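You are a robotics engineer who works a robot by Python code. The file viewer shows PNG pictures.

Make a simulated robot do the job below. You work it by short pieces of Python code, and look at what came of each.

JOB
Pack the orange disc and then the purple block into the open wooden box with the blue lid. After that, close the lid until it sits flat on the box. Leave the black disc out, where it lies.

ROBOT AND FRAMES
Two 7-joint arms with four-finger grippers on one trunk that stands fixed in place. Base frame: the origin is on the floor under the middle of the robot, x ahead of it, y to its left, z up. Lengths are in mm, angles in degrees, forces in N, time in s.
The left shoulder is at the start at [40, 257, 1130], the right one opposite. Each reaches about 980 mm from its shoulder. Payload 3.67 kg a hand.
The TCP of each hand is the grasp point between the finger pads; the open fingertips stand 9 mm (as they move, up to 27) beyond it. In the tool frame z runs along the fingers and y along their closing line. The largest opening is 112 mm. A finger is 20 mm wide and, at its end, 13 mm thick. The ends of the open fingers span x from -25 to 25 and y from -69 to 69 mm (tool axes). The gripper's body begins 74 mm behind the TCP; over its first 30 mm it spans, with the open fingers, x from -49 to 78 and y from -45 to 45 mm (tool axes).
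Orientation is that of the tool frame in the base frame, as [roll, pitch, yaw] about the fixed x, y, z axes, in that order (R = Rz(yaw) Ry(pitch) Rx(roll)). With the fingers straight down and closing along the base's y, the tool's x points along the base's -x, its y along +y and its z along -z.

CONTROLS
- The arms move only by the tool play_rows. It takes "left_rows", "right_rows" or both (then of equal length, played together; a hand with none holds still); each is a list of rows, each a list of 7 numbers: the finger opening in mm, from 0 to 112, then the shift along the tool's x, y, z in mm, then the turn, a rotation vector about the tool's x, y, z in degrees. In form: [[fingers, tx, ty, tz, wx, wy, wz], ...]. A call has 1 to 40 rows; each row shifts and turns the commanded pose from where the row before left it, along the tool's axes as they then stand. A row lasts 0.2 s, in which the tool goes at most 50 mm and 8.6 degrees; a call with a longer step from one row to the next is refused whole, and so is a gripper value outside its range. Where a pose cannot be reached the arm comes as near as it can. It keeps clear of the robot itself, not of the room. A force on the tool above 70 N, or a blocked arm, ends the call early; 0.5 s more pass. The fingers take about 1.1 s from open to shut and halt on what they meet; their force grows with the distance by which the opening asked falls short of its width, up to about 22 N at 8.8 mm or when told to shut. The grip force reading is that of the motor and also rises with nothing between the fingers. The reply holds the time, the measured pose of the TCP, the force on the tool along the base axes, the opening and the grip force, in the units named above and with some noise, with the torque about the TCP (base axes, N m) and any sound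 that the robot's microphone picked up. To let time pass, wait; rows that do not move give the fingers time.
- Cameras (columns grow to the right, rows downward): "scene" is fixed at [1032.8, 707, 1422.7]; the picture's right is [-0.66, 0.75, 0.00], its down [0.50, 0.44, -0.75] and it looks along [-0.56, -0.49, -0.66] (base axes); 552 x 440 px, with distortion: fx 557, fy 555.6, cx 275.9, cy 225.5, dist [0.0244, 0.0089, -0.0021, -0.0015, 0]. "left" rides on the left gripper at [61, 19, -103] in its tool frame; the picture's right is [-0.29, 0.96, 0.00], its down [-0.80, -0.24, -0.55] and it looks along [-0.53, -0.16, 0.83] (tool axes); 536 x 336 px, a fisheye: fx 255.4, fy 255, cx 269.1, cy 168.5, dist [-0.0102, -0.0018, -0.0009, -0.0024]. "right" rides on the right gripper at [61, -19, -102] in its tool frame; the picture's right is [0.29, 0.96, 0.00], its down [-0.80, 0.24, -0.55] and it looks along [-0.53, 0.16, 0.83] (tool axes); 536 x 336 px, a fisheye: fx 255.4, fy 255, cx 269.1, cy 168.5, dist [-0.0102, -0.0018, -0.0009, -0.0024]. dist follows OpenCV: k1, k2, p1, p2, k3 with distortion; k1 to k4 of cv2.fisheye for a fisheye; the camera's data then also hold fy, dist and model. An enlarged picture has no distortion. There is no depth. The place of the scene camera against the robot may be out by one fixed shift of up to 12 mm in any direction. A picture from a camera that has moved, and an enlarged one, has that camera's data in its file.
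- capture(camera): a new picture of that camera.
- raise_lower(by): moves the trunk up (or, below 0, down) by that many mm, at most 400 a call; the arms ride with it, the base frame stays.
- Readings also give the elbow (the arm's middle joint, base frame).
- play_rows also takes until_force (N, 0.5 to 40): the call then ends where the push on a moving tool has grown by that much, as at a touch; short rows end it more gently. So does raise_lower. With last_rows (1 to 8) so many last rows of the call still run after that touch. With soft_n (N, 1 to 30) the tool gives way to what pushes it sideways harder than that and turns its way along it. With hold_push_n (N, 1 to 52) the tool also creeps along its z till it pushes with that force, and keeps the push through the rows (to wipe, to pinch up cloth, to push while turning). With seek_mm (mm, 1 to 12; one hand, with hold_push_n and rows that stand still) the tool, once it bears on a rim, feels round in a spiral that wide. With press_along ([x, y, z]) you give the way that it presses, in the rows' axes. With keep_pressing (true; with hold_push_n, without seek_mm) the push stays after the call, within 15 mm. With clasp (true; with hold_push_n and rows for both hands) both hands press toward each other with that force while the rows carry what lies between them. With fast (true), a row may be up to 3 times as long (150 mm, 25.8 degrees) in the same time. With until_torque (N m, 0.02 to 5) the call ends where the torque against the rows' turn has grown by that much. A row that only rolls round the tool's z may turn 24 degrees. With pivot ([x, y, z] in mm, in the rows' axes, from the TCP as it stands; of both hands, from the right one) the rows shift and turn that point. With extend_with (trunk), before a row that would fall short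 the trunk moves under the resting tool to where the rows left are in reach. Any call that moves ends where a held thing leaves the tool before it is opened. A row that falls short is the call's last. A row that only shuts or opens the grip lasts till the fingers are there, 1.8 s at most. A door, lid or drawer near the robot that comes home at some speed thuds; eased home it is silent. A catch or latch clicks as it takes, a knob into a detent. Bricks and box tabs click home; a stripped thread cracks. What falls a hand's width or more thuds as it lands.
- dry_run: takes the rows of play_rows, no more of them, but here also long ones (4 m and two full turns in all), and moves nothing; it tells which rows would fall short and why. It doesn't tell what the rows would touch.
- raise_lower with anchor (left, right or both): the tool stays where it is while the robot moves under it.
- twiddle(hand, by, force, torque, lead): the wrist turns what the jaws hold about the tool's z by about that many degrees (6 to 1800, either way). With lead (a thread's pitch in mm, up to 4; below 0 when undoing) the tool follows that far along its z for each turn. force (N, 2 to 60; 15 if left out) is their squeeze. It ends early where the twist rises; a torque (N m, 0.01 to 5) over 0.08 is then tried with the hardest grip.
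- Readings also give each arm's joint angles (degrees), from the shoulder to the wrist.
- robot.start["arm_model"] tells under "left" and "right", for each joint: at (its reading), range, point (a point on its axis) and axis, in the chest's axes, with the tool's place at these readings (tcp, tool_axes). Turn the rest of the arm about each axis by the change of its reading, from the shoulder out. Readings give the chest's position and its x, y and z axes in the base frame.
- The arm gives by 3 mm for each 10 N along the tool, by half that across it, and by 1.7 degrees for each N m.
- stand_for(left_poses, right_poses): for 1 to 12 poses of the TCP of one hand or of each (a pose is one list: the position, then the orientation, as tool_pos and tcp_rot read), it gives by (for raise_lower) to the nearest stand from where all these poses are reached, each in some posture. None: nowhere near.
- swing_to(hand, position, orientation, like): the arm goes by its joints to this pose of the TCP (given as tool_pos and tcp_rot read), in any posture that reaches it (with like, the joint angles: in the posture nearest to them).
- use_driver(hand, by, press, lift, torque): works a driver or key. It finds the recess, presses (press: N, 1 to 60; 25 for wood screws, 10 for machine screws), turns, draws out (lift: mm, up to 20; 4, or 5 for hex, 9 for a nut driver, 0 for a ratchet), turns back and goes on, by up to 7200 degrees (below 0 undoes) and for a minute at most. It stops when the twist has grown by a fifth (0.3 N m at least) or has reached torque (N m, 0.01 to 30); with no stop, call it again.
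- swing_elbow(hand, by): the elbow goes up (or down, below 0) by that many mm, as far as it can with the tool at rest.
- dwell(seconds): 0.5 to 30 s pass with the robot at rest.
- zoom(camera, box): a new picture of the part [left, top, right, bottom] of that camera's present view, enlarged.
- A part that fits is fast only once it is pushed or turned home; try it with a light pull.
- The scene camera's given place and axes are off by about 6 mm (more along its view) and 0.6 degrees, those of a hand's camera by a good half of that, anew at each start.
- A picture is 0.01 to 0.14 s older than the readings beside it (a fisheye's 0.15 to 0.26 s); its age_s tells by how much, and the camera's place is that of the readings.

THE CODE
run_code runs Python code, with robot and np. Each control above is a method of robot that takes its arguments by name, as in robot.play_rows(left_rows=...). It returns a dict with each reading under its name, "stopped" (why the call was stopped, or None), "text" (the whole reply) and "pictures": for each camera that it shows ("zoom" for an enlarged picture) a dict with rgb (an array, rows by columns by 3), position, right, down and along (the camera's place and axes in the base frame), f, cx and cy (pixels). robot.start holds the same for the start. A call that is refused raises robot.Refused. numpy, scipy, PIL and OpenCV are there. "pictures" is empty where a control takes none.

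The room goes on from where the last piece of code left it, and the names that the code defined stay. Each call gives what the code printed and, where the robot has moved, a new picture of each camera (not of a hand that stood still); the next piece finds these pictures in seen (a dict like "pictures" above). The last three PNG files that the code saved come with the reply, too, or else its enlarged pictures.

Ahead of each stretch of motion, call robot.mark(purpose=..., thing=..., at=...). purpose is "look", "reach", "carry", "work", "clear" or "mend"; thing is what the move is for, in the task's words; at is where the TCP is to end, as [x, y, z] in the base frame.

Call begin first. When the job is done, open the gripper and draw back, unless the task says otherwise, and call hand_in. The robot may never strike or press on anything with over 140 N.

Request:
begin()

```text
The code runs in /workdir/runs/start0.
time_s: 0.0
left_tool_pos: [460.8, 495.3, 1081.6]
left_tcp_rot: [-180.0, -0.1, -179.9]
left_wrist_force: [0.2, 1.1, 0.0]
left_torque: [-0.01, 0.0, -0.02]
left_gripper_width: 112.0
left_finger_force: 0.1
left_joint angles: [-0.4, 106.9, 14.2, 105.3, 110.0, -98.1, 18.9]
left_elbow: [74.1, 590.0, 1241.9]
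right_tool_pos: [500.5, 86.7, 1063.4]
right_tcp_rot: [-179.9, -0.1, 179.9]
right_wrist_force: [-0.2, -0.1, 0.1]
right_torque: [-0.04, 0.03, 0.02]
right_gripper_width: 111.9
right_finger_force: 0.1
right_joint angles: [86.1, 6.2, -63.8, 87.1, 84.2, -115.3, 78.6]
right_elbow: [391.1, -264.7, 1119.7]
trunk travel left (down, up): [-250.0, 264.0]
chest position: [5.0, 3.0, 1128.7]
chest axes: [[1.0, 0.0, -0.0042], [0.0, 1.0, -0.0024], [0.0042, 0.0024, 1.0]]
at 0 s; pictures: scene, right, left
```

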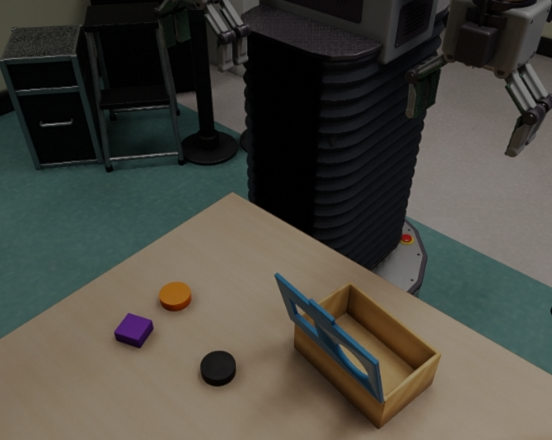

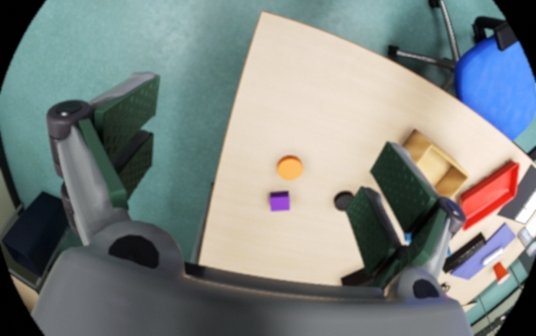

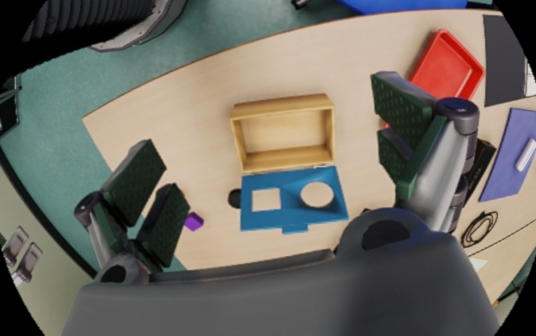

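```python
import numpy as np, cv2
from PIL import Image
s=robot.start
print(s.keys())
for k,v in s['pictures'].items():
    print(k,{a:(b if a!='rgb' else b.shape) for a,b in v.items()})
print(s['arm_model'])
z1=robot.zoom(camera='scene',box=[260,260,460,440])
z2=robot.zoom(camera='scene',box=[100,265,260,395])
z3=robot.zoom(camera='left',box=[205,80,375,245])
for z in (z1,z2,z3):
    print({a:(b if a!='rgb' else b.shape) for a,b in z['pictures']['zoom'].items()})
```

```text
dict_keys(['stopped', 'text', 'time_s', 'left_tool_pos', 'left_tcp_rot', 'left_wrist_force', 'left_torque', 'left_gripper_width', 'left_finger_force', 'left_joint angles', 'left_elbow', 'right_tool_pos', 'right_tcp_rot', 'right_wrist_force', 'right_torque', 'right_gripper_width', 'right_finger_force', 'right_joint angles', 'right_elbow', 'trunk travel left (down, up)', 'chest position', 'chest axes', 'pictures', 'arm_model'])
scene {'position': array([1032.8,  707. , 1422.7]), 'right': array([-0.6606,  0.7507,  0.    ]), 'down': array([ 0.4976,  0.4379, -0.7488]), 'along': array([-0.5621, -0.4947, -0.6628]), 'f': 557.0, 'cx': 275.9, 'cy': 225.5, 'fy': 555.6, 'dist': array([ 0.0244,  0.0089, -0.0021, -0.0015,  0.    ]), 'model': 'radial', 'age_s': 0.036, 'rgb': (440, 552, 3)}
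right {'position': array([ 438.8,   66.8, 1165. ]), 'right': array([-2.898e-01,  9.571e-01, -6.000e-04]), 'down': array([0.7973, 0.2417, 0.5531]), 'along': array([ 0.5295,  0.1598, -0.8332]), 'f': 255.4, 'cx': 269.1, 'cy': 168.5, 'fy': 255.0, 'dist': array([-0.0102, -0.0018, -0.0009, -0.0024]), 'model': 'fisheye', 'age_s': 0.208, 'rgb': (336, 536, 3)}
left {'position': array([ 397.3,  512.9, 1185.4]), 'right': array([ 0.2887,  0.9574, -0.0012]), 'down': array([ 0.7965, -0.2395,  0.5552]), 'along': array([ 0.5313, -0.1613, -0.8317]), 'f': 255.4, 'cx': 269.1, 'cy': 168.5, 'fy': 255.0, 'dist': array([-0.0102, -0.0018, -0.0009, -0.0024]), 'model': 'fisheye', 'age_s': 0.206, 'rgb': (336, 536, 3)}
{'left': {'at': [-0.38, 106.89, 14.24, 105.32, 109.99, -98.12, 18.93], 'range': [[-66.0, 170.0], [-23.0, 147.0], [-147.0, 147.0], [2.0, 144.0], [-164.0, 164.0], [-115.0, 115.0], [-172.0, 172.0]], 'point': [[35.3, 178.4, 1.5], [35.3, 253.9, 1.7], [35.4, 354.7, 32.6], [66.9, 587.6, 112.1], [194.8, 575.6, 142.1], [448.9, 488.1, 182.0], [449.3, 488.4, 127.0]], 'axis': [[0.0, -1.0, -0.0024], [1.0, 0.0, -0.0025], [-0.0007, -0.9562, -0.2929], [0.2436, 0.2839, -0.9274], [-0.9352, 0.322, -0.1471], [-0.3247, -0.9458, -0.0061], [-0.0076, -0.0039, 1.0]], 'slides': [False, False, False, False, False, False, False], 'tcp': [450.6, 489.0, -39.5], 'tool_axes': [[-1.0, 0.0003, -0.0076], [0.0003, 1.0, 0.0039], [0.0076, 0.0039, -1.0]]}, 'right': {'at': [86.11, 6.17, -63.84, 87.09, 84.15, -115.32, 78.64], 'range': [[-66.0, 170.0], [-23.0, 147.0], [-147.0, 147.0], [2.0, 144.0], [-164.0, 164.0], [-115.0, 115.0], [-172.0, 172.0]], 'point': [[35.3, -183.8, 0.6], [35.3, -259.2, 0.5], [139.9, -270.5, -6.2], [388.1, -268.1, -7.8], [442.2, -159.9, 44.7], [489.6, 80.5, 162.1], [490.0, 80.7, 107.1]], 'axis': [[0.0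, -1.0, -0.0024], [-0.0637, 0.0024, -0.998], [0.9922, -0.1073, -0.0636], [0.0099, -0.4404, 0.8977], [0.1745, 0.8848, 0.4321], [0.9805, -0.1965, 0.0063], [0.0072, 0.0036, -1.0]], 'slides': [False, False, False, False, False, False, False], 'tcp': [491.2, 81.3, -59.4], 'tool_axes': [[-1.0, -0.0006, -0.0072], [-0.0006, 1.0, 0.0036], [0.0072, 0.0036, -1.0]]}}
{'position': array([1032.8,  707. , 1422.7]), 'right': array([-0.6606,  0.7507,  0.    ]), 'down': array([ 0.4976,  0.4379, -0.7488]), 'along': array([-0.5621, -0.4947, -0.6628]), 'f': 1369.2, 'cx': 69.5, 'cy': -85.1, 'age_s': 0.036, 'rgb': (443, 552, 3)}
{'position': array([1032.8,  707. , 1422.7]), 'right': array([-0.6606,  0.7507,  0.    ]), 'down': array([ 0.4976,  0.4379, -0.7488]), 'along': array([-0.5621, -0.4947, -0.6628]), 'f': 1893.9, 'cx': 600.8, 'cy': -134.7, 'age_s': 0.036, 'rgb': (443, 552, 3)}
{'position': array([ 397.3,  512.9, 1185.4]), 'right': array([ 0.2887,  0.9574, -0.0012]), 'down': array([ 0.7965, -0.2395,  0.5552]), 'along': array([ 0.5313, -0.1613, -0.8317]), 'f': 733.9, 'cx': 196.6, 'cy': 288.4, 'age_s': 0.206, 'rgb': (536, 536, 3)}
at 0 s; pictures: 002_zoom.png, 003_zoom.png, 004_zoom.png
```

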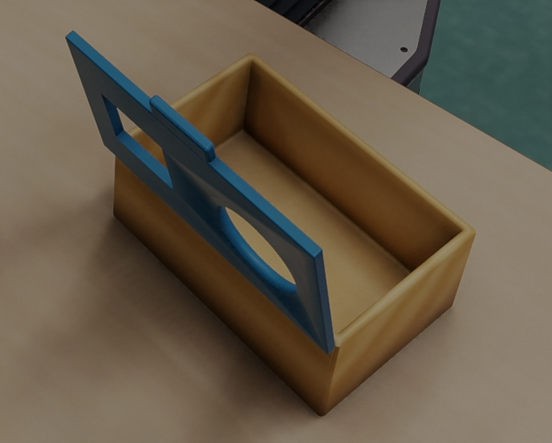

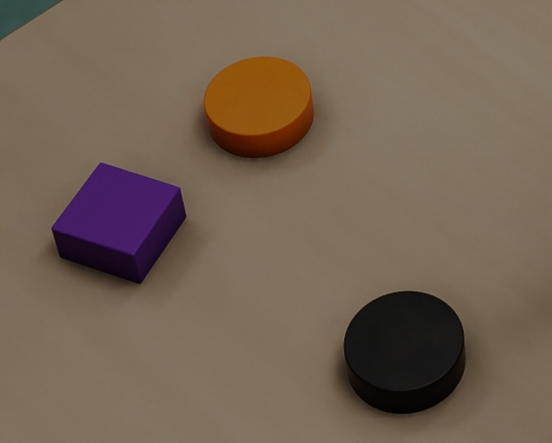

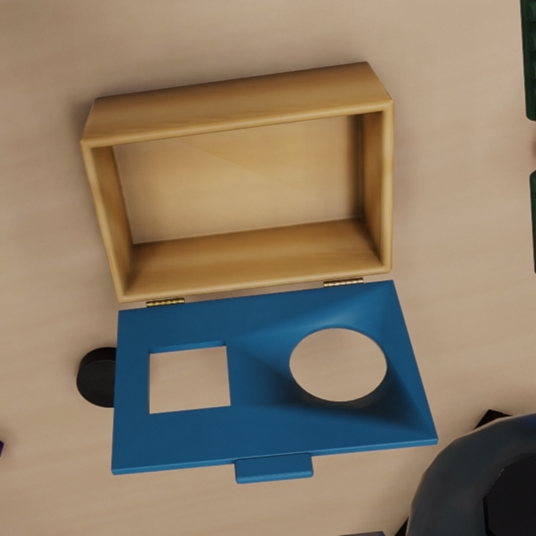

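```python
Zs1=z1['pictures']['zoom'];Zs2=z2['pictures']['zoom'];Zl=z3['pictures']['zoom']
Zr=robot.zoom(camera='right',box=[255,140,365,225])['pictures']['zoom']
Zr2=robot.zoom(camera='right',box=[385,115,485,260])['pictures']['zoom']
Zl2=robot.zoom(camera='left',box=[170,170,260,245])['pictures']['zoom']
for z in (Zr,Zr2,Zl2):
    print({a:(b if a!='rgb' else b.shape) for a,b in z.items()})
```

```text
{'position': array([ 438.8,   66.8, 1165. ]), 'right': array([-2.898e-01,  9.571e-01, -6.000e-04]), 'down': array([0.7973, 0.2417, 0.5531]), 'along': array([ 0.5295,  0.1598, -0.8332]), 'f': 1168.9, 'cx': 65.5, 'cy': 198.2, 'age_s': 0.208, 'rgb': (536, 536, 3)}
{'position': array([ 438.8,   66.8, 1165. ]), 'right': array([-2.898e-01,  9.571e-01, -6.000e-04]), 'down': array([0.7973, 0.2417, 0.5531]), 'along': array([ 0.5295,  0.1598, -0.8332]), 'f': 657.6, 'cx': -298.6, 'cy': 191.5, 'age_s': 0.208, 'rgb': (536, 536, 3)}
{'position': array([ 397.3,  512.9, 1185.4]), 'right': array([ 0.2887,  0.9574, -0.0012]), 'down': array([ 0.7965, -0.2395,  0.5552]), 'along': array([ 0.5313, -0.1613, -0.8317]), 'f': 1380.4, 'cx': 584.7, 'cy': 37.9, 'age_s': 0.206, 'rgb': (536, 536, 3)}
at 0 s; pictures: 005_zoom.png, 006_zoom.png, 007_zoom.png
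```

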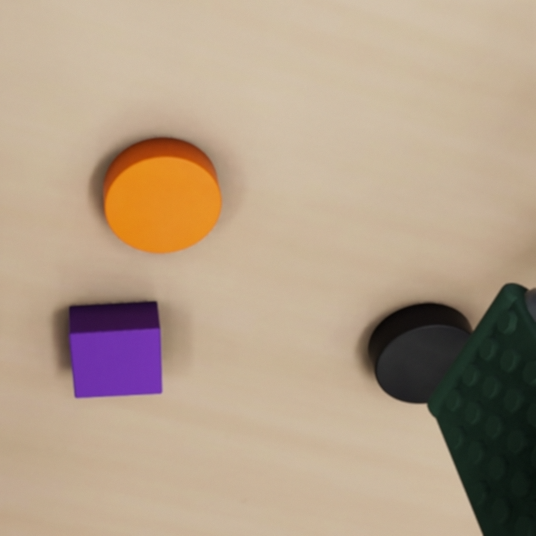

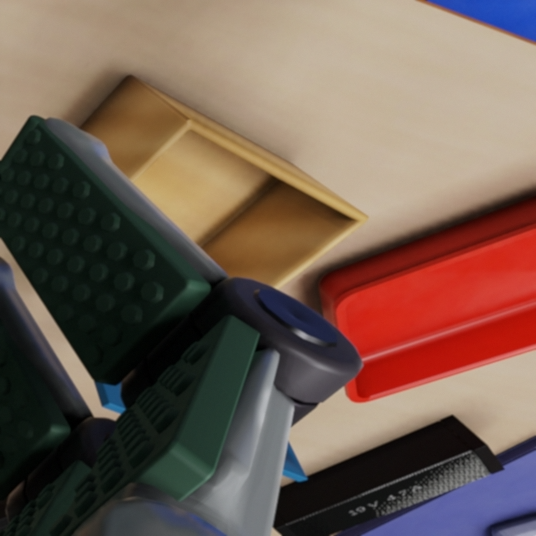

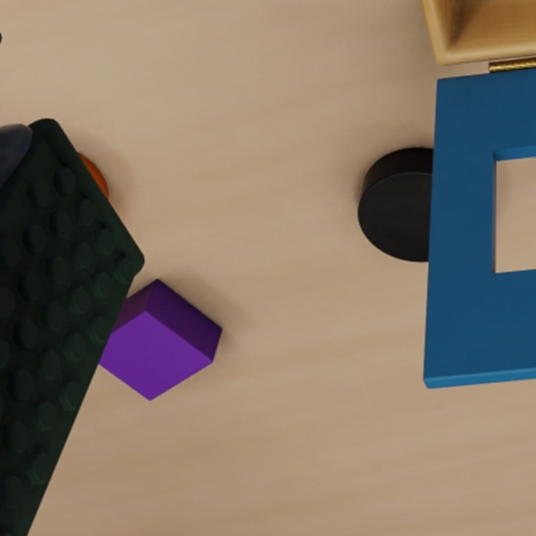

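```python
def ray(p,u,v):
    if p.get('model')=='fisheye':
        K=np.array([[p['f'],0,p['cx']],[0,p['fy'],p['cy']],[0,0,1]])
        x,y=cv2.fisheye.undistortPoints(np.array([[[u,v]]],float),K,np.array(p['dist'],float))[0,0]
    elif p.get('model')=='radial':
        K=np.array([[p['f'],0,p['cx']],[0,p['fy'],p['cy']],[0,0,1]])
        x,y=cv2.undistortPoints(np.array([[[u,v]]],float),K,np.array(p['dist'],float))[0,0]
    else:
        x=(u-p['cx'])/p['f'];y=(v-p['cy'])/p['f']
    d=x*np.array(p['right'])+y*np.array(p['down'])+np.array(p['along'])
    return np.array(p['position'],float),d/np.linalg.norm(d)
def tri(*obs):
    A=np.zeros((3,3));b=np.zeros(3);rs=[ray(*o) for o in obs]
    for o,d in rs:
        M=np.eye(3)-np.outer(d,d);A+=M;b+=M@o
    X=np.linalg.solve(A,b)
    return X.round(1),[round(float(np.linalg.norm(np.cross(X-o,d))),1) for o,d in rs]
def onz(p,u,v,z):
    o,d=ray(p,u,v);return (o+d*(z-o[2])/d[2]).round(1)
def proj(p,X):
    d=np.array(X,float)-p['position'];c=np.array([d@p['right'],d@p['down'],d@p['along']])
    if p.get('model')=='fisheye':
        r=np.hypot(c[0],c[1]);th=np.arctan2(r,c[2]);k=p['dist']
        td=th*(1+k[0]*th**2+k[1]*th**4+k[2]*th**6+k[3]*th**8)
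        return np.array([p['cx']+p['f']*td*c[0]/r,p['cy']+p['fy']*td*c[1]/r])
    return np.array([p['cx']+p['f']*c[0]/c[2],p['cy']+p.get('fy',p['f'])*c[1]/c[2]])
print('rim near-right',tri((Zs1,252,54),(Zl,81,141),(Zr2,189,119)))
print('rim near-left',tri((Zs1,475,231),(Zl,393,101),(Zr2,367,217)))
print('rim far-left',tri((Zs1,338,346),(Zl,391,271)))
print('rim far-right',tri((Zs1,116,154),(Zl,119,302)))
print('bottom near-left',tri((Zs1,452,306),(Zl,367,62)))
print('bottom near-right',tri((Zr2,130,75),(Zl,96,98)))
print('lid tip right',tri((Zs1,73,31),(Zl,112,470)))
print('lid tip left',tri((Zs1,322,250),(Zl,437,439)))
print('lid tip right out',tri((Zs1,66,37),(Zl,112,474)))
print('lid tip left out',tri((Zs1,315,258),(Zl,438,443)))
print('tab R',tri((Zs1,156,96),(Zl,237,479)))
print('tab L',tri((Zs1,214,147),(Zl,313,473)))
print('orange top',tri((Zs2,258.5,96),(Zr,162.5,204.5)))
print('black top',tri((Zs2,404,341),(Zr,423,364)))
print('purple corners')
print(tri((Zs2,101,163),(Zr,70,334)))
print(tri((Zs2,180,187),(Zr,160,329),(Zl2,146,311)))
print(tri((Zs2,135,256),(Zr,162,393),(Zl2,213,361)))
print(tri((Zs2,52,229),(Zr,75,397),(Zl2,150,400)))
print('bottom',tri((Zs2,186,216),(Zr,157,302),(Zl2,158,280)))
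print('bottom',tri((Zs2,141,283),(Zl2,222,328)))
```

```text
rim near-right (array([529.6, 409. , 802.1]), [3.8, 3.3, 1.2])
rim near-left (array([557. , 576.9, 801.5]), [3.4, 2.4, 1.5])
rim far-left (array([663.7, 559.7, 801.9]), [2.5, 2.5])
rim far-right (array([639.6, 391.7, 796.6]), [5.0, 5.0])
bottom near-left (array([556.3, 577.4, 730.2]), [3.4, 3.4])
bottom near-right (array([529.4, 407. , 736.9]), [1.0, 1.0])
lid tip right (array([667.4, 385.9, 914.6]), [1.9, 1.9])
lid tip left (array([695. , 554.5, 913.6]), [2.7, 2.7])
lid tip right out (array([671.6, 384.6, 913. ]), [2.4, 2.4])
lid tip left out (array([699.6, 554.5, 912.4]), [2.3, 2.3])
tab R (array([681.3, 450.5, 925.4]), [2.1, 2.1])
tab L (array([688. , 489.3, 925.4]), [2.6, 2.6])
orange top (array([692.6, 189. , 748.6]), [2.4, 2.4])
black top (array([742.6, 337.8, 747.8]), [3.0, 3.0])
purple corners
(array([768.7, 170.5, 754.2]), [2.1, 2.1])
(array([753.6, 208. , 754.9]), [2.3, 1.7, 1.1])
(array([790.5, 222.3, 754.3]), [2.7, 1.9, 1.2])
(array([805.3, 183.6, 754.3]), [2.4, 1.7, 1.0])
bottom (array([754.1, 208.1, 734.9]), [2.5, 1.5, 1.3])
bottom (array([789.7, 222.4, 734.1]), [1.6, 1.6])
at 0 s; pictures: none, as the robot has not moved
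```

```python
Zh=robot.zoom(camera='scene',box=[392,0,552,165])['pictures']['zoom']
Zh2=robot.zoom(camera='scene',box=[150,0,260,80])['pictures']['zoom']
Zh3=robot.zoom(camera='left',box=[0,190,80,290])['pictures']['zoom']
def save(p,name,g=0.6,sc=1.6):
    im=(255*(p['rgb']/255.)**g).astype(np.uint8)
    im=cv2.resize(im,None,fx=sc,fy=sc,interpolation=cv2.INTER_CUBIC)
    Image.fromarray(im).save(name)
save(Zh,'h1.png',sc=2);save(Zh2,'h2.png',sc=1);save(Zh3,'h3.png',1,1)
```

```text
at 0 s; pictures: h1.png, h2.png, h3.png
```

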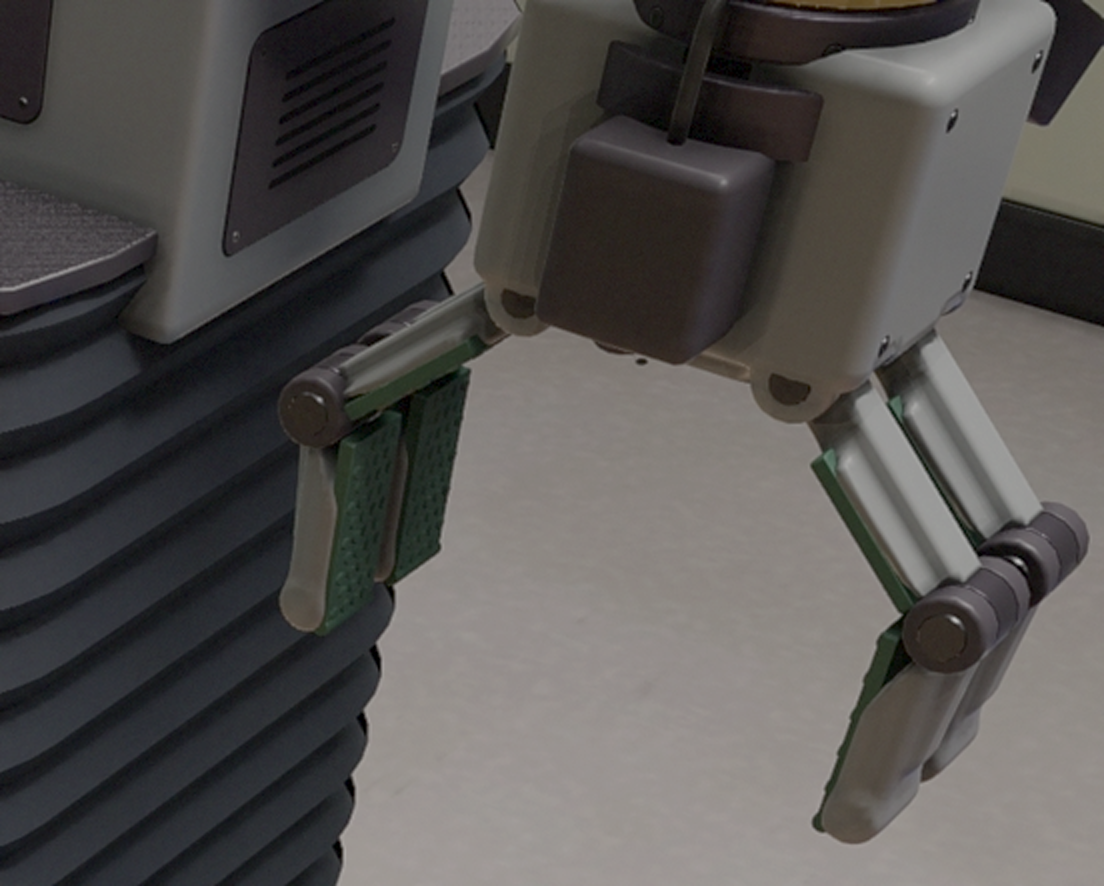

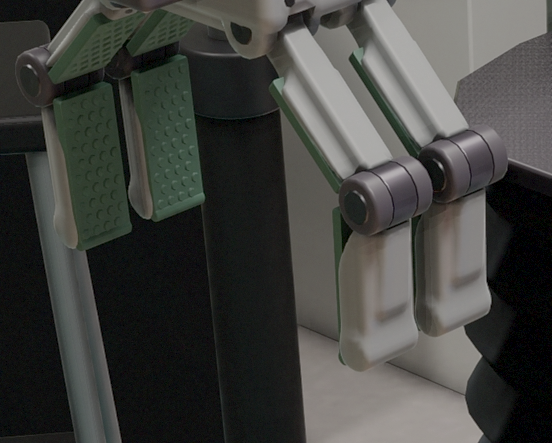

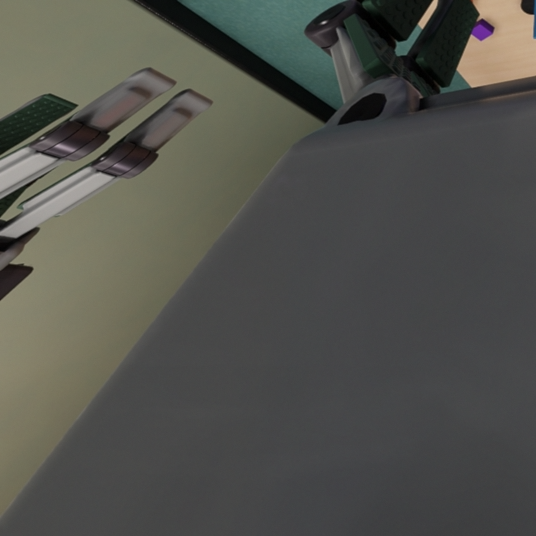

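```python
from scipy.spatial.transform import Rotation as Rot
from scipy.optimize import least_squares
def onplane(p,u,v,P0,n):
    o,d=ray(p,u,v);n=np.array(n,float);return (o+d*((np.array(P0)-o)@n)/(d@n))
T=np.array(s['left_tool_pos'])
for nm,(u,v) in dict(baseR=(518,303),baseL=(790,388),knR=(305,412),knL=(942,636),tipR=(322,634),tipL=(818,828),padtopR=(355,440)).items():
    print(nm,(onplane(Zh,u/2,v/2,T+[27,0,0],[1,0,0])-T).round(1))
# bundle
obs={'rNR':[(Zs1,252,54),(Zl,81,141),(Zr2,189,119)],'rNL':[(Zs1,475,231),(Zl,393,101),(Zr2,367,217)],
'rFL':[(Zs1,338,346),(Zl,391,271)],'bNL':[(Zs1,452,306),(Zl,367,62)],'bNR':[(Zr2,130,75),(Zl,96,98)],
'lR':[(Zs1,73,31),(Zl,112,470)],'lL':[(Zs1,322,250),(Zl,437,439)],'lRo':[(Zs1,66,37),(Zl,112,474)],'lLo':[(Zs1,315,258),(Zl,438,443)],
'tR':[(Zs1,156,96),(Zl,237,479)],'tL':[(Zs1,214,147),(Zl,313,473)],
'or':[(Zs2,258.5,96),(Zr,162.5,204.5)],
'p1':[(Zs2,101,163),(Zr,70,334)],'p2':[(Zs2,180,187),(Zr,160,329),(Zl2,146,311)],'p3':[(Zs2,135,256),(Zr,162,393),(Zl2,213,361)],'p4':[(Zs2,52,229),(Zr,75,397),(Zl2,150,400)],
'pb2':[(Zs2,186,216),(Zr,157,302),(Zl2,158,280)],'pb3':[(Zs2,141,283),(Zl2,222,328)]}
def camid(p):
    x=p['position'][0]
    return 0 if x>1000 else (1 if p['position'][1]>300 else 2)
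def adj(p,c):
    q=dict(p);R=Rot.from_rotvec(np.radians(c[3:])).as_matrix()
    q['position']=p['position']+c[:3]
    for k in('right','down','along'):q[k]=R@p[k]
    return q
names=list(obs)
X0=np.concatenate([tri(*obs[n])[0] for n in names])
sig=np.array([[6,6,6,.4,.4,.4],[2,2,2,.25,.25,.25],[2,2,2,.25,.25,.25]])
def res(x):
    C=x[:18].reshape(3,6);P=x[18:].reshape(-1,3);r=list((C/sig).ravel())
    for n,X in zip(names,P):
        for p,u,v in obs[n]:
            r+=list((proj(adj(p,C[camid(p)]),X)-[u,v])/1.5)
    return np.array(r)
sol=least_squares(res,np.r_[np.zeros(18),X0],loss='soft_l1')
C=sol.x[:18].reshape(3,6);print(C.round(2))
PT=dict(zip(names,sol.x[18:].reshape(-1,3)))
for n in names:print(n,PT[n].round(1))
print(np.sqrt(np.mean(sol.fun[18:]**2)))
Zr_=adj(Zr,C[2]);Zs2_=adj(Zs2,C[0]);Zs1_=adj(Zs1,C[0]);Zl_=adj(Zl,C[1])
zt=PT['or'][2]
print('disc dia',np.linalg.norm(onz(Zr_,104,204,zt)-onz(Zr_,221,204,zt)))
print('inner rim',[onz(Zl_,u,v,PT['rNL'][2]) for u,v in [(91,148),(384,110),(382,265),(125,294)]])
print('outer rim',[onz(Zl_,u,v,PT['rNL'][2]) for u,v in [(81,141),(393,101),(391,271),(119,302)]])
```

```text
baseR [ 27.  -21.8  81.7]
baseL [27.  34.7 82. ]
knR [ 27.  -63.5  44.6]
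knL [27.  75.6 44.7]
tipR [ 27.  -50.2  -4.2]
tipL [27.  64.8 -3.9]
padtopR [ 27.  -50.9  42.4]
[[-0.51 -3.24 -2.59 -0.1   0.11  0.24]
 [ 0.24  0.74  0.07 -0.   -0.11 -0.05]
 [-0.18 -0.38  0.19  0.06  0.02  0.05]]
rNR [530.1 407.3 803.8]
rNL [557.1 574.4 803.9]
rFL [664.4 557.4 804.2]
bNL [557.4 574.8 733.4]
bNR [529.6 407.6 737. ]
lR [669.2 384.1 915.2]
lL [695.8 552.5 915.1]
lRo [673.5 382.7 913.6]
lLo [700.4 552.4 913.9]
tR [682.9 448.7 926.3]
tL [689.3 487.5 926.5]
or [693.1 187.4 750.3]
p1 [769.2 169.2 755.6]
p2 [754.4 207.2 755.9]
p3 [791.1 221.6 755.5]
p4 [806.  182.9 755.3]
pb2 [754.8 207.2 736. ]
pb3 [791.1 220.9 735.3]
0.24242431286623992
disc dia 50.075642781695784
inner rim [array([535.6, 410.4, 803.9]), array([560.8, 569.3, 803.9]), array([658.6, 553.1, 803.9]), array([633.3, 395. , 803.9])]
outer rim [array([530.1, 406.6, 803.9]), array([557.2, 574.7, 803.9]), array([664.6, 557.7, 803.9]), array([638. , 389.2, 803.9])]
at 0 s; pictures: none, as the robot has not moved
```

```python
from scipy.spatial.transform import Slerp
from scipy.interpolate import CubicSpline, PchipInterpolator
def Rrpy(r): return Rot.from_euler('xyz',r,degrees=True)
def Rtool(yaw,lean=0.):
    # fingers down, camera toward the robot at yaw 0; lean tips the fingers forward about the closing line
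    return Rot.from_euler('z',yaw,degrees=True)*Rot.from_euler('y',-lean,degrees=True)*Rot.from_matrix(np.diag([-1.,1,-1]))
def rpy(R): return R.as_euler('xyz',degrees=True)
def pose(r,h='left'): return np.array(r[h+'_tool_pos'],float),Rrpy(r[h+'_tcp_rot'])
def to_rows(P0,R0,seq):
    rows=[];P,R=np.array(P0,float),R0
    for p,r,w in seq:
        t=R.inv().apply(np.array(p)-P);rv=np.degrees((R.inv()*r).as_rotvec())
        rows.append([float(w),*map(float,t),*map(float,rv)]);P,R=np.array(p,float),r
    return rows
def ease(u): return u*u*(3-2*u)
def bez(ctrl,u):
    c=np.array(ctrl,float)
    while len(c)>1:c=c[:-1]*(1-u)+c[1:]*u
    return c[0]
def curve(ctrl,R0,R1,w0,w1,n,r0=0.,r1=1.,e=0.7):
    us=np.linspace(0,1,400);pts=np.array([bez(ctrl,u) for u in us])
    L=np.r_[0,np.cumsum(np.linalg.norm(np.diff(pts,axis=0),axis=1))];L/=L[-1]
    sl=Slerp([0,1],Rot.concatenate([R0,R1]));out=[]
    for i in range(1,n+1):
        t=i/n;f=e*ease(t)+(1-e)*t
        p=np.array([np.interp(f,L,pts[:,k]) for k in range(3)])
        g=np.clip((t-r0)/(r1-r0),0,1);g=0.6*ease(g)+0.4*g
        out.append((p,sl(g),w0+(w1-w0)*g))
    return out
def chk(rows):
    a=np.array(rows);print(len(a),'rows; max step',np.linalg.norm(a[:,1:4],axis=1).max().round(1),'max turn',np.linalg.norm(a[:,4:],axis=1).max().round(1))
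def ext(w): return 9+np.sqrt(55.7**2-(w/2-15)**2)-37.7
P0,R0=pose(s)
print(rpy(Rtool(0)),rpy(Rtool(21,12)),Rtool(21,12).as_matrix().round(2))
seq=[([693,187.5,840],Rtool(-9),72),([693,187.5,764],Rtool(-9),72),([693,187.5,860],Rtool(-9),50),([590,470,860],Rtool(-9),50),([590,470,768],Rtool(-9),50),([590,470,860],Rtool(-9),50),([690,260,860],Rtool(10,6),50),([775,193,840],Rtool(21,12),60),([775,193,768],Rtool(21,12),60)]
d=robot.dry_run(left_rows=to_rows(P0,R0,seq));print(d['text'])
print(robot.stand_for(left_poses=[[775,193,768,*rpy(Rtool(21,12))],[693,187.5,764,*rpy(Rtool(-9))],[590,520,768,*rpy(Rtool(81,12))]])['text'])
S=adj(s['pictures']['scene'],C[0])
print('table edge',[onz(S,u,v,735) for u,v in [(233,193),(400,290),(551,373),(0,338)]])
```

```text
[180.   0. 180.] [ 180.   12. -159.] [[-0.91 -0.36  0.19]
 [-0.35  0.93  0.07]
 [-0.21  0.   -0.98]]
left hand would fall short: row 1, 2, 3, 4, 7, 8, 9 (row 1: joint 1, 2 at its end (1 is at the shoulder); short by 69.0 mm and 1.0 degrees; another posture of the arm reaches the last pose; with extend_with the robot looks for a place from which the rows are in reach)
by: -100.0
table edge [array([433.8,  58.2, 735. ]), array([435.4, 446.8, 735. ]), array([429.1, 692.2, 735. ]), array([917.7,  48.3, 735. ])]
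at 0 s; pictures: scene
```

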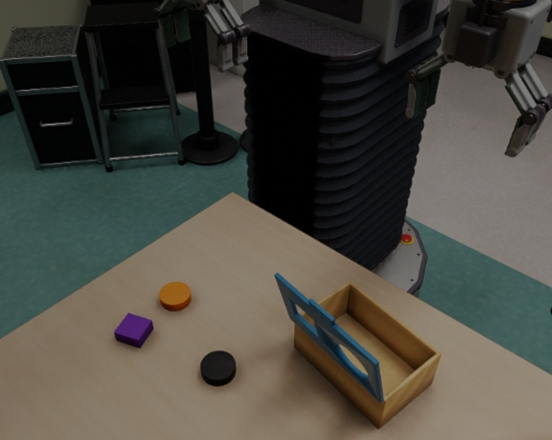

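```python
AM=s['arm_model'];CH=np.array(s['chest position']);CA=np.array(s['chest axes'])
print(CA)
def fk(q,h='left',dz=0.):
    m=AM[h];R=np.eye(3);t=np.zeros(3);pts=[]
    for i in range(7):
        p=np.array(m['point'][i]);a=np.array(m['axis'][i]);a=a/np.linalg.norm(a)
        pts.append(R@p+t)
        Ri=Rot.from_rotvec(a*np.radians(q[i]-m['at'][i])).as_matrix()
        t=t+R@(p-Ri@p);R=R@Ri
    tcp=R@np.array(m['tcp'])+t;Rt=R@np.array(m['tool_axes']).T
    W=lambda x:CH+[0,0,dz]+CA.T@x
    return W(tcp),CA.T@Rt,[W(p) for p in pts]
q0=np.array(s['left_joint angles'])
a=fk(q0);print(a[0],a[1].round(3),np.round(a[2]))
print(np.round(fk(s['right_joint angles'],'right')[2]))
lo,hi=np.array(AM['left']['range']).T
def ik(P,R,qi,dz=0.,ez=None,h='left'):
    def f(q):
        p,Rt,pts=fk(q,h,dz)
        r=list(p-P)+list(300*Rot.from_matrix(Rt@R.as_matrix().T).as_rotvec())+list(0.01*(q-qi))
        if ez is not None:r.append(0.05*(pts[3][2]-ez))
        return r
    o=least_squares(f,np.clip(qi,lo+.1,hi-.1),bounds=(lo,hi))
    return o.x,np.linalg.norm(o.fun[:6])
for dz in (0,-100):
  for nm,P,R in [('disc',[693,187.5,764],Rtool(-9)),('box',[590,470,768],Rtool(-9)),('block',[775,193,768],Rtool(21,12)),('box2',[590,520,768],Rtool(81,12))]:
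    for ez in (1150,1050,950):
        q,e=ik(np.array(P),R,np.array([60,40,-40,70,90,-80,0.]),dz,ez+dz)
        print(dz,nm,q.round(),round(e,1),fk(q,dz=dz)[2][3].round())
```

```text
[[ 1.      0.     -0.0042]
 [ 0.      1.     -0.0024]
 [ 0.0042  0.0024  1.    ]]
[ 455.45008036  492.0467495  1085.7990652 ] [[-1.     0.     0.003]
 [ 0.     1.     0.001]
 [-0.003  0.001 -1.   ]] [[  40.  181. 1130.]
 [  40.  257. 1130.]
 [  41.  358. 1160.]
 [  72.  591. 1239.]
 [ 200.  579. 1269.]
 [ 455.  492. 1307.]
 [ 455.  492. 1252.]]
[[  40. -181. 1130.]
 [  40. -256. 1130.]
 [ 145. -268. 1123.]
 [ 393. -265. 1120.]
 [ 447. -157. 1172.]
 [ 495.   84. 1289.]
 [ 496.   84. 1234.]]
0 disc [  96.   23. -125.   64.  111.  -64.   25.] 0.0 [ 374.  369. 1148.]
0 disc [ 75.  28. -86.  64.  80. -82.  27.] 0.0 [ 355.  394. 1049.]
0 disc [ 54.  19. -46.  64.  47. -98.  19.] 0.0 [329. 352. 951.]
0 box [ 101.   62. -125.   83.   99.  -66.    9.] 0.0 [ 231.  553. 1148.]
0 box [ 60.  64. -69.  83.  78. -82.   9.] 0.0 [ 204.  559. 1049.]
0 box [ 34.  51. -27.  83.  56. -98.   2.] 0.0 [194. 519. 951.]
0 block [  97.   12. -136.   49.  117.  -55.   51.] 0.0 [ 389.  307. 1146.]
0 block [ 76.  19. -85.  49.  70. -74.  53.] 0.0 [ 373.  343. 1049.]
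0 block [ 55.   6. -28.  49.  19. -89.  37.] 0.0 [345. 277. 953.]
0 box2 [ 101.   62. -126.   84.   86.  -68.  104.] 0.0 [ 226.  557. 1148.]
0 box2 [ 59.  65. -69.  84.  66. -84. 100.] 0.0 [ 197.  563. 1049.]
0 box2 [ 32.  52. -26.  84.  45. -98.  90.] 0.0 [186. 523. 950.]
-100 disc [  95.   30. -105.   68.   99.  -80.   29.] 0.0 [ 361.  403. 1049.]
-100 disc [ 74.  28. -69.  68.  72. -97.  27.] 0.0 [354. 398. 950.]
-100 disc [  55.   13.  -29.   68.   34. -113.   14.] 0.0 [339. 320. 852.]
-100 box [ 100.   67. -108.   87.   94.  -81.   10.] 0.0 [ 206.  568. 1048.]
-100 box [ 57.  64. -52.  87.  76. -97.   9.] 0.0 [201. 561. 950.]
-100 box [  37.   47.  -16.   87.   52. -113.    0.] 0.0 [215. 506. 851.]
-100 block [  95.   21. -108.   54.   93.  -73.   55.] 0.0 [ 379.  355. 1048.]
-100 block [ 74.  20. -64.  54.  57. -89.  50.] 0.0 [372. 349. 950.]
-100 block [  57.   -2.   -9.   54.    1. -101.   29.] 0.1 [353. 237. 868.]
-100 box2 [ 100.   68. -109.   88.   82.  -83.  102.] 0.0 [ 199.  572. 1048.]
-100 box2 [ 56.  65. -52.  88.  64. -98.  97.] 0.0 [194. 565. 950.]
-100 box2 [  36.   48.  -15.   88.   40. -112.   86.] 0.0 [207. 511. 851.]
at 0 s; pictures: none, as the robot has not moved
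```

```python
qg,e=ik(np.array([693,187.5,845.]),Rtool(-9),np.array([76,28,-86,64,80,-82,27.]),0,1080)
print(qg.round(1),e)
for u in np.linspace(0,1,11):
    p,Rt,pts=fk(q0+(qg-q0)*u)
    print(round(u,1),p.round(),Rt[:,2].round(2),'elbow',pts[3].round(),'wrist',pts[5].round())
av=np.array([np.cos(np.radians(-9.1)),np.sin(np.radians(-9.1)),0]);bv=np.array([-av[1],av[0],0]);zv=np.array([0,0,1.])
BC=np.array([597.5,482.,0])
def B(a,b,z): return BC+a*av+b*bv+z*zv
def toB(P): d=np.array(P)-BC;return np.array([d@av,d@bv,d[2]]).round(1)
for n in names:print(n,toB(PT[n]))
def Rlid(pitch,yaw=80.9):
    return Rot.from_rotvec(-bv*np.radians(pitch))*Rtool(yaw)
for yaw in (80.9,-99.1):
  q=np.array([59,65,-69,84,66,-84,100. if yaw>0 else -80])
  for th,pi in [(105,0),(90,10),(70,22),(45,37),(20,50),(0,60)]:
    tip=B(57+118*-np.cos(np.radians(th)),0,808+118*np.sin(np.radians(th)))
    R=Rlid(pi,yaw);P=tip-R.apply([0,0,26])
    q,e=ik(P,R,q);print(yaw,th,P.round(),R.apply([0,0,1]).round(2),q.round(),round(e,1),fk(q)[2][3].round(),fk(q)[2][5].round())
```

```text
[ 80.4  30.1 -83.2  68.   81.6 -88.7  28.5] 0.0002290334581684069
0.0 [ 455.  492. 1086.] [ 0.  0. -1.] elbow [  72.  591. 1239.] wrist [ 455.  492. 1307.]
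0.1 [ 460.  527. 1048.] [ 0.03 -0.1  -0.99] elbow [  64.  603. 1192.] wrist [ 455.  551. 1268.]
0.2 [ 472.  542. 1000.] [ 0.04 -0.2  -0.98] elbow [  70.  608. 1145.] wrist [ 463.  587. 1217.]
0.3 [491. 534. 950.] [ 0.03 -0.29 -0.96] elbow [  87.  605. 1100.] wrist [ 483.  598. 1162.]
0.4 [518. 506. 903.] [ 0.01 -0.35 -0.94] elbow [ 117.  595. 1063.] wrist [ 514.  584. 1111.]
0.5 [549. 461. 865.] [-0.02 -0.39 -0.92] elbow [ 154.  577. 1035.] wrist [ 553.  547. 1070.]
0.6 [581. 405. 838.] [-0.05 -0.39 -0.92] elbow [ 198.  553. 1019.] wrist [ 593.  490. 1042.]
0.7 [612. 344. 823.] [-0.09 -0.35 -0.93] elbow [ 243.  522. 1016.] wrist [ 631.  420. 1030.]
0.8 [640. 284. 820.] [-0.09 -0.27 -0.96] elbow [ 287.  487. 1026.] wrist [ 661.  343. 1032.]
0.9 [667. 231. 827.] [-0.07 -0.15 -0.99] elbow [ 326.  448. 1048.] wrist [ 682.  263. 1045.]
1.0 [693. 187. 845.] [-0.  0. -1.] elbow [ 357.  405. 1080.] wrist [ 693.  187. 1067.]
rNR [-54.7 -84.5 803.8]
rNL [-54.5  84.8 803.9]
rFL [ 54.1  85.1 804.2]
bNL [-54.3  85.3 733.4]
bNR [-55.2 -84.2 737. ]
lR [ 86.3 -85.3 915.2]
lL [ 85.9  85.1 915.1]
lRo [ 90.7 -86.  913.6]
lLo [ 90.5  85.8 913.9]
tR [ 89.6 -19.4 926.3]
tL [ 89.8  20.  926.5]
or [ 141.  -275.8  750.3]
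p1 [ 219.  -281.7  755.6]
p2 [ 198.3 -246.5  755.9]
p3 [ 232.4 -226.5  755.5]
p4 [ 253.2 -262.3  755.3]
pb2 [ 198.8 -246.4  736. ]
pb3 [ 232.5 -227.2  735.3]
80.9 105 [684. 468. 948.] [ 0.  0. -1.] [  79.   49.  -63.   62.   74. -102.   90.] 0.0 [ 292.  502. 1094.] [ 684.  468. 1169.]
80.9 90 [649. 474. 952.] [ 0.17 -0.03 -0.98] [ 72.  62. -60.  81.  78. -93.  96.] 0.0 [ 226.  554. 1087.] [ 611.  480. 1170.]
80.9 70 [604. 481. 943.] [ 0.37 -0.06 -0.93] [ 66.  78. -60.  99.  82. -75. 101.] 0.0 [ 137.  595. 1103.] [ 522.  494. 1148.]
80.9 45 [556. 489. 912.] [ 0.59 -0.1  -0.8 ] [ 61.  96. -69. 115.  81. -46. 104.] 0.0 [  40.  610. 1143.] [ 424.  510. 1089.]
80.9 20 [525. 494. 865.] [ 0.76 -0.12 -0.64] [ 60. 104. -82. 121.  63. -20. 116.] 0.0 [  -4.  606. 1160.] [ 357.  520. 1007.]
80.9 0 [515. 495. 821.] [ 0.86 -0.14 -0.5 ] [ 101.  107. -129.  119.   31.  -10.  135.] 0.0 [ -33.  600. 1095.] [326. 525. 932.]
-99.1 105 [684. 468. 948.] [ 0.  0. -1.] [  79.   49.  -63.   62.   74. -102.  -90.] 0.0 [ 292.  502. 1094.] [ 684.  468. 1169.]
-99.1 90 [649. 474. 952.] [ 0.17 -0.03 -0.98] [ 72.  62. -60.  81.  78. -93. -84.] 0.0 [ 226.  554. 1087.] [ 611.  480. 1170.]
-99.1 70 [604. 481. 943.] [ 0.37 -0.06 -0.93] [ 66.  78. -60.  99.  82. -75. -79.] 0.0 [ 137.  595. 1103.] [ 522.  494. 1148.]
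-99.1 45 [556. 489. 912.] [ 0.59 -0.1  -0.8 ] [ 61.  96. -69. 115.  81. -46. -76.] 0.0 [  40.  610. 1143.] [ 424.  510. 1089.]
-99.1 20 [525. 494. 865.] [ 0.76 -0.12 -0.64] [ 60. 104. -82. 121.  64. -20. -64.] 0.0 [  -4.  606. 1160.] [ 357.  520. 1008.]
-99.1 0 [515. 495. 821.] [ 0.86 -0.14 -0.5 ] [ 101.  107. -129.  119.   31.  -10.  -45.] 0.0 [ -33.  600. 1095.] [326. 526. 932.]
at 0 s; pictures: none, as the robot has not moved
```

```python
G=np.array([693,187.5,845.])
for ctrl in ([P0,[640,260,1000],G],[P0,[560,380,900],G],[P0,[520,330,960],[660,220,920],G],[P0,[500,480,900],[560,300,900],G]):
    rows=to_rows(P0,R0,curve(ctrl,R0,Rtool(-9),112,72,16));chk(rows)
    print(robot.dry_run(left_rows=rows)['text'])
for Pm in ([660,230,940],[680,200,920],[640,260,960]):
  for ez in (1120,1170):
    qg,e=ik(np.array(Pm,float),Rtool(-9),np.array([76,28,-86,64,80,-82,27.]),0,ez)
    print(Pm,ez,qg.round(1),e)
    print([tuple(fk(q0+(qg-q0)*u)[0].round().astype(int).tolist()) for u in np.linspace(0,1,11)])
```

```text
16 rows; max step 38.9 max turn 0.7
left hand would fall short: row 13, 14, 15, 16 (row 13: joint 1, 2 at its end (1 is at the shoulder); short by 22.0 mm and 1.0 degrees; another posture of the arm reaches the last pose; with extend_with the robot looks for a place from which the rows are in reach)
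16 rows; max step 38.7 max turn 0.7
left hand would fall short: row 13, 14, 15, 16 (row 13: joint 1, 2 at its end (1 is at the shoulder); short by 11.0 mm and 0.0 degrees; another posture of the arm reaches the last pose; with extend_with the robot looks for a place from which the rows are in reach)
16 rows; max step 38.5 max turn 0.7
left hand would fall short: row 13, 14, 15, 16 (row 13: joint 1, 2 at its end (1 is at the shoulder); short by 14.0 mm and 0.0 degrees; another posture of the arm reaches the last pose; with extend_with the robot looks for a place from which the rows are in reach)
16 rows; max step 40.7 max turn 0.7
left hand would fall short: row 13, 14, 15, 16 (row 13: joint 1, 2 at its end (1 is at the shoulder); short by 5.0 mm and 0.0 degrees; another posture of the arm reaches the last pose; with extend_with the robot looks for a place from which the rows are in reach)
[660, 230, 940] 1120 [ 87.2  39.5 -81.4  79.1  86.5 -96.2  30.2] 0.0006798706941739592
[(455, 492, 1086), (456, 522, 1057), (463, 533, 1021), (479, 525, 984), (502, 501, 951), (531, 464, 925), (560, 416, 910), (589, 365, 904), (615, 314, 908), (638, 268, 920), (660, 230, 940)]
[660, 230, 940] 1170 [ 98.8  39.5 -98.8  79.1  97.3 -88.3  29.9] 0.0007373339176344387
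[(455, 492, 1086), (456, 519, 1053), (465, 525, 1014), (483, 510, 976), (508, 478, 943), (537, 433, 919), (566, 381, 906), (592, 328, 902), (615, 282, 907), (637, 248, 919), (660, 230, 940)]
[680, 200, 920] 1120 [ 87.7  33.9 -84.6  73.1  86.9 -93.3  30. ] 0.00043422087596092134
[(455, 492, 1086), (458, 524, 1053), (468, 535, 1012), (486, 526, 971), (513, 497, 933), (544, 454, 905), (575, 400, 887), (606, 343, 881), (633, 287, 885), (657, 238, 898), (680, 200, 920)]
[680, 200, 920] 1170 [  98.6   33.4 -101.9   73.1   99.   -85.3   29.6] 0.0005701837744437827
[(455, 492, 1086), (458, 521, 1049), (469, 526, 1005), (490, 508, 961), (518, 470, 924), (549, 418, 898), (579, 359, 883), (606, 301, 879), (630, 252, 883), (654, 217, 895), (680, 200, 920)]
[640, 260, 960] 1120 [ 86.6  44.8 -78.2  84.1  86.6 -99.1  29.8] 0.0008670167941844568
[(455, 492, 1086), (454, 520, 1060), (459, 531, 1029), (473, 526, 996), (493, 505, 967), (518, 473, 945), (545, 432, 931), (572, 386, 926), (597, 339, 930), (620, 296, 941), (640, 260, 960)]
[640, 260, 960] 1170 [ 99.2  45.2 -96.   84.1  96.4 -91.2  29.6] 0.0009443718203521086
[(455, 492, 1086), (454, 518, 1057), (461, 524, 1023), (476, 513, 989), (498, 486, 960), (524, 446, 939), (551, 400, 927), (576, 353, 924), (599, 311, 929), (620, 279, 940), (640, 260, 960)]
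at 0 s; pictures: scene
```

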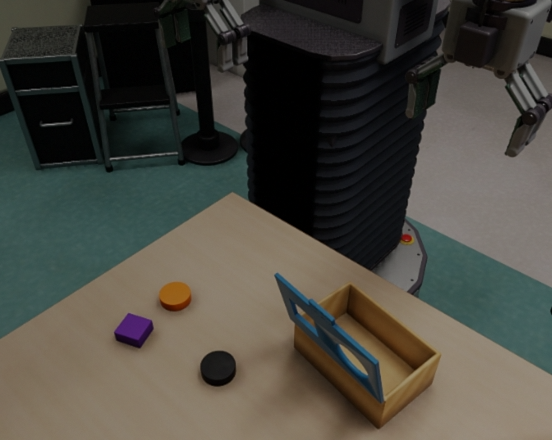

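```python
Pm=np.array([655,235,950.])
qg,e=ik(Pm,Rtool(-9),np.array([84,40,-80,80,85,-96,30.]),0,1110);print(qg.round(1),e)
robot.mark(purpose='reach',thing='orange disc',at=[693,187.5,764])
r=robot.swing_to(hand='left',position=Pm.tolist(),orientation=rpy(Rtool(-9)).tolist(),like=qg.tolist())
print(r['text'])
```

```text
[ 84.6  40.1 -76.3  80.3  84.2 -99.3  30.2] 0.00012838746204547034
time_s: 6.7
left_tool_pos: [655.9, 234.5, 950.6]
left_tcp_rot: [-179.8, -0.1, 171.1]
left_wrist_force: [-0.4, -0.8, 0.5]
left_torque: [-0.01, -0.01, 0.03]
left_gripper_width: 112.0
left_finger_force: 0.0
left_joint angles: [86.1, 40.9, -77.8, 81.4, 85.6, -98.9, 31.0]
left_elbow: [325.3, 462.7, 1115.3]
right_tool_pos: [500.5, 86.7, 1063.4]
right_tcp_rot: [-179.9, -0.1, 179.9]
right_wrist_force: [0.3, -0.1, 1.5]
right_torque: [-0.01, -0.01, -0.03]
right_gripper_width: 111.9
right_finger_force: 0.1
right_joint angles: [86.3, 6.0, -63.8, 87.0, 84.3, -115.5, 78.8]
right_elbow: [392.6, -262.7, 1121.4]
trunk travel left (down, up): [-250.0, 264.0]
chest position: [6.9, 0.9, 1127.4]
chest axes: [[1.0, 0.0, -0.0054], [0.0, 1.0, -0.0014], [0.0054, 0.0014, 1.0]]
at 7 s; pictures: scene, left
```

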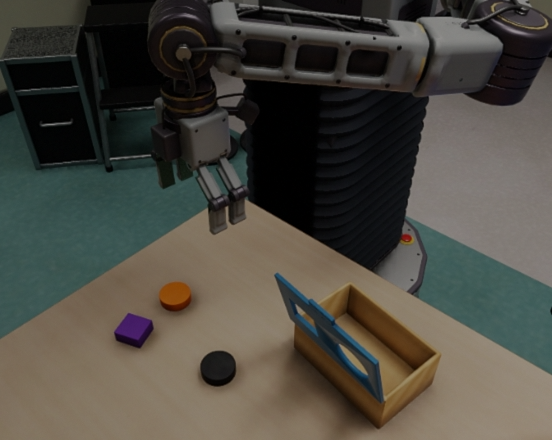

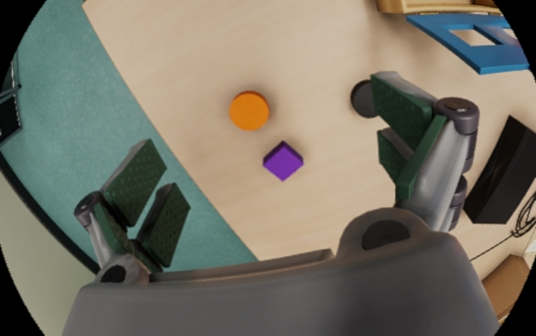

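```python
A1=robot.zoom(camera='left',box=[215,80,320,190])['pictures']['zoom']
A2=robot.zoom(camera='left',box=[370,0,535,90])['pictures']['zoom']
print({a:(b if a!='rgb' else b.shape) for a,b in A1.items()})
for n in ['or','p1','p2','p3','p4','pb2']:print(n,proj(adj(A1,C[1]),PT[n]).round(1))
for n in ['lR','lRo','tR','rNR']:print(n,proj(adj(A2,C[1]),PT[n]).round(1))
```

```text
{'position': array([ 596. ,  264.2, 1052.6]), 'right': array([ 0.431 ,  0.9023, -0.0046]), 'down': array([ 0.7521, -0.3565,  0.5543]), 'along': array([ 0.4986, -0.2423, -0.8323]), 'f': 1180.9, 'cx': 276.2, 'cy': 434.4, 'age_s': 0.179, 'rgb': (536, 536, 3)}
or [176.1 183.7]
p1 [241.3 430.9]
p2 [336.5 345.3]
p3 [429.7 423.3]
p4 [332.6 502.7]
pb2 [334.6 314. ]
lR [239.3 479.7]
lRo [230.5 491. ]
tR [481.7 433.5]
rNR [114.3 127.4]
at 7 s; pictures: 021_zoom.png, 022_zoom.png
```

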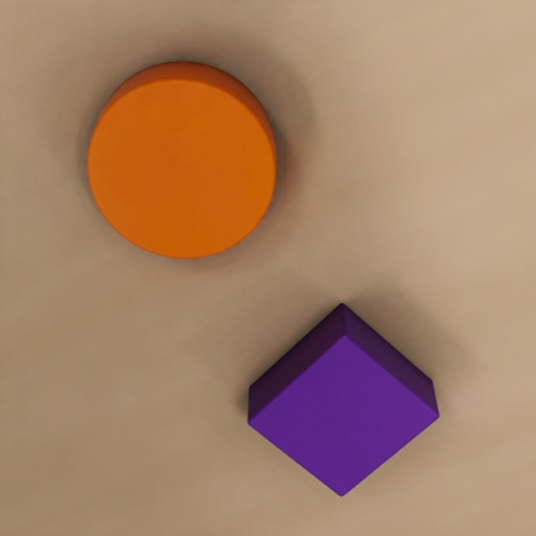

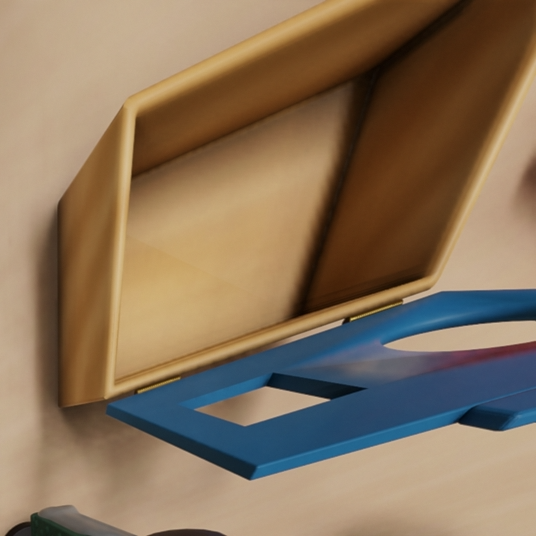

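```python
obs['or'].append((A1,181.5,169));obs['p1'].append((A1,248,423));obs['p2'].append((A1,345,335));obs['p3'].append((A1,439,416));obs['p4'].append((A1,342,497));obs['pb2'].append((A1,342,303))
obs['pb3'].append((A1,433,380))
obs['rNR'].append((A2,126,98));obs['bNR'].append((A2,58,203));obs['rFL'].append((A2,436,288));obs['lR'].append((A2,256,466));obs['lRo'].append((A2,249,479))
obs['rFR']=[(Zl,119,302),(A2,106,398)]
obs['bFR']=[(Zs1,114,215),(A2,61,406)]
obs['bFL']=[(Zs1,322,415)]
del obs['bFL']
def camid(p):
    if p['position'][0]>1000:return 0
    return 2 if np.linalg.norm(p['position']-[438.8,66.8,1165])<3 else 1
def shotkey(p): return tuple(np.round(p['position']/3).astype(int)) if camid(p)==1 else None
def adj(p,c,e=None):
    q=dict(p);M=np.array([p['right'],p['down'],p['along']]).T
    if e is not None:c=c+e
    R=Rot.from_rotvec(M@np.radians(c[3:])).as_matrix()
    q['position']=p['position']+M@c[:3]
    for k in('right','down','along'):q[k]=R@p[k]
    return q
def bundle(verbose=True):
    global C,PT,SH,names
    names=list(obs);shots=sorted({shotkey(o[0]) for n in names for o in obs[n]}-{None})
    ns=len(shots);X0=np.concatenate([tri(*obs[n])[0] for n in names])
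    sig=np.array([[5,5,7,.4,.4,.4],[2,2,2.5,.25,.25,.25],[2,2,2.5,.25,.25,.25]]);ss=np.array([.4,.4,.4,.1,.1,.1])
    def res(x):
        C=x[:18].reshape(3,6);E=x[18:18+6*ns].reshape(-1,6);P=x[18+6*ns:].reshape(-1,3);r=list((C/sig).ravel())+list((E/ss).ravel())
        cache={}
        for n,X in zip(names,P):
            for p,u,v in obs[n]:
                if id(p) not in cache:
                    k=shotkey(p);cache[id(p)]=adj(p,C[camid(p)],None if k is None else E[shots.index(k)])
                r+=list((proj(cache[id(p)],X)-[u,v])/1.5)
        return np.array(r)
    sol=least_squares(res,np.r_[np.zeros(18+6*ns),X0],loss='soft_l1',f_scale=2,max_nfev=30)
    C=sol.x[:18].reshape(3,6);SH=dict(zip(shots,sol.x[18:18+6*ns].reshape(-1,6)))
    PT=dict(zip(names,sol.x[18+6*ns:].reshape(-1,3)))
    if verbose:
        print(C.round(2));print({k:v.round(2) for k,v in SH.items()})
        for n in names:print(n,PT[n].round(1),toB(PT[n]))
        print('rms',np.sqrt(np.mean(sol.fun[18+6*ns:]**2)))
def cal(p): return adj(p,C[camid(p)],SH.get(shotkey(p)))
bundle()
zt=PT['or'][2]
e=[onz(cal(A1),u,v,zt) for u,v in [(88,168),(275,170),(180,79),(185,259)]];print(e,np.linalg.norm(e[0]-e[1]),np.linalg.norm(e[2]-e[3]))
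```

```text
[[-1.700e+00 -7.100e-01  1.222e+01  4.400e-01 -6.000e-02 -1.600e-01]
 [-4.200e-01  1.140e+00  6.500e-01 -1.400e-01 -1.600e-01  9.000e-02]
 [ 2.090e+00  2.300e-01 -5.000e-02 -1.100e-01  2.500e-01 -1.000e-02]]
{(np.int64(132), np.int64(171), np.int64(395)): array([ 0.01, -0.06, -0.09, -0.01,  0.02, -0.  ]), (np.int64(199), np.int64(88), np.int64(351)): array([-0.03,  0.1 ,  0.11, -0.01, -0.04,  0.02])}
rNR [527.9 406.3 810.6] [-56.7 -85.8 810.6]
rNL [555.1 571.  810.4] [-55.9  81.2 810.4]
rFL [661.7 554.2 810.7] [ 52.   81.5 810.7]
bNL [555.5 571.3 741.3] [-55.6  81.5 741.3]
bNR [528.6 406.2 742.8] [-56.  -85.8 742.8]
lR [665.5 383.3 919.2] [ 82.8 -86.7 919.2]
lL [692.3 549.5 919.1] [ 83.   81.6 919.1]
lRo [669.9 382.3 918.2] [ 87.3 -87.  918.2]
lLo [696.9 549.4 917.9] [ 87.5  82.3 917.9]
tR [679.4 447.2 930.4] [ 86.4 -21.4 930.4]
tL [685.8 485.5 930.5] [ 86.7  17.4 930.5]
or [688.4 189.5 757.8] [ 136.  -274.4  757.8]
p1 [763.7 171.6 763.2] [ 213.2 -280.2  763.2]
p2 [749.1 209.1 763.3] [ 192.8 -245.5  763.3]
p3 [785.5 223.1 763. ] [ 226.6 -225.9  763. ]
p4 [800.1 185.4 763. ] [ 247.  -260.9  763. ]
pb2 [749.3 209.1 743.8] [ 193.1 -245.5  743.8]
pb3 [785.3 223.1 743.6] [ 226.3 -225.9  743.6]
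rFR [634.6 388.9 810.8] [ 51.3 -86.1 810.8]
bFR [635.  390.  743.5] [ 51.6 -84.9 743.5]
rms 0.36243798621917933
[array([677.5, 167.7, 757.8]), array([699.1, 211.6, 757.8]), array([667.4, 200.5, 757.8]), array([711.4, 178.3, 757.8])] 48.92616886697753 49.28326287899371
at 7 s; pictures: none, as the robot has not moved
```

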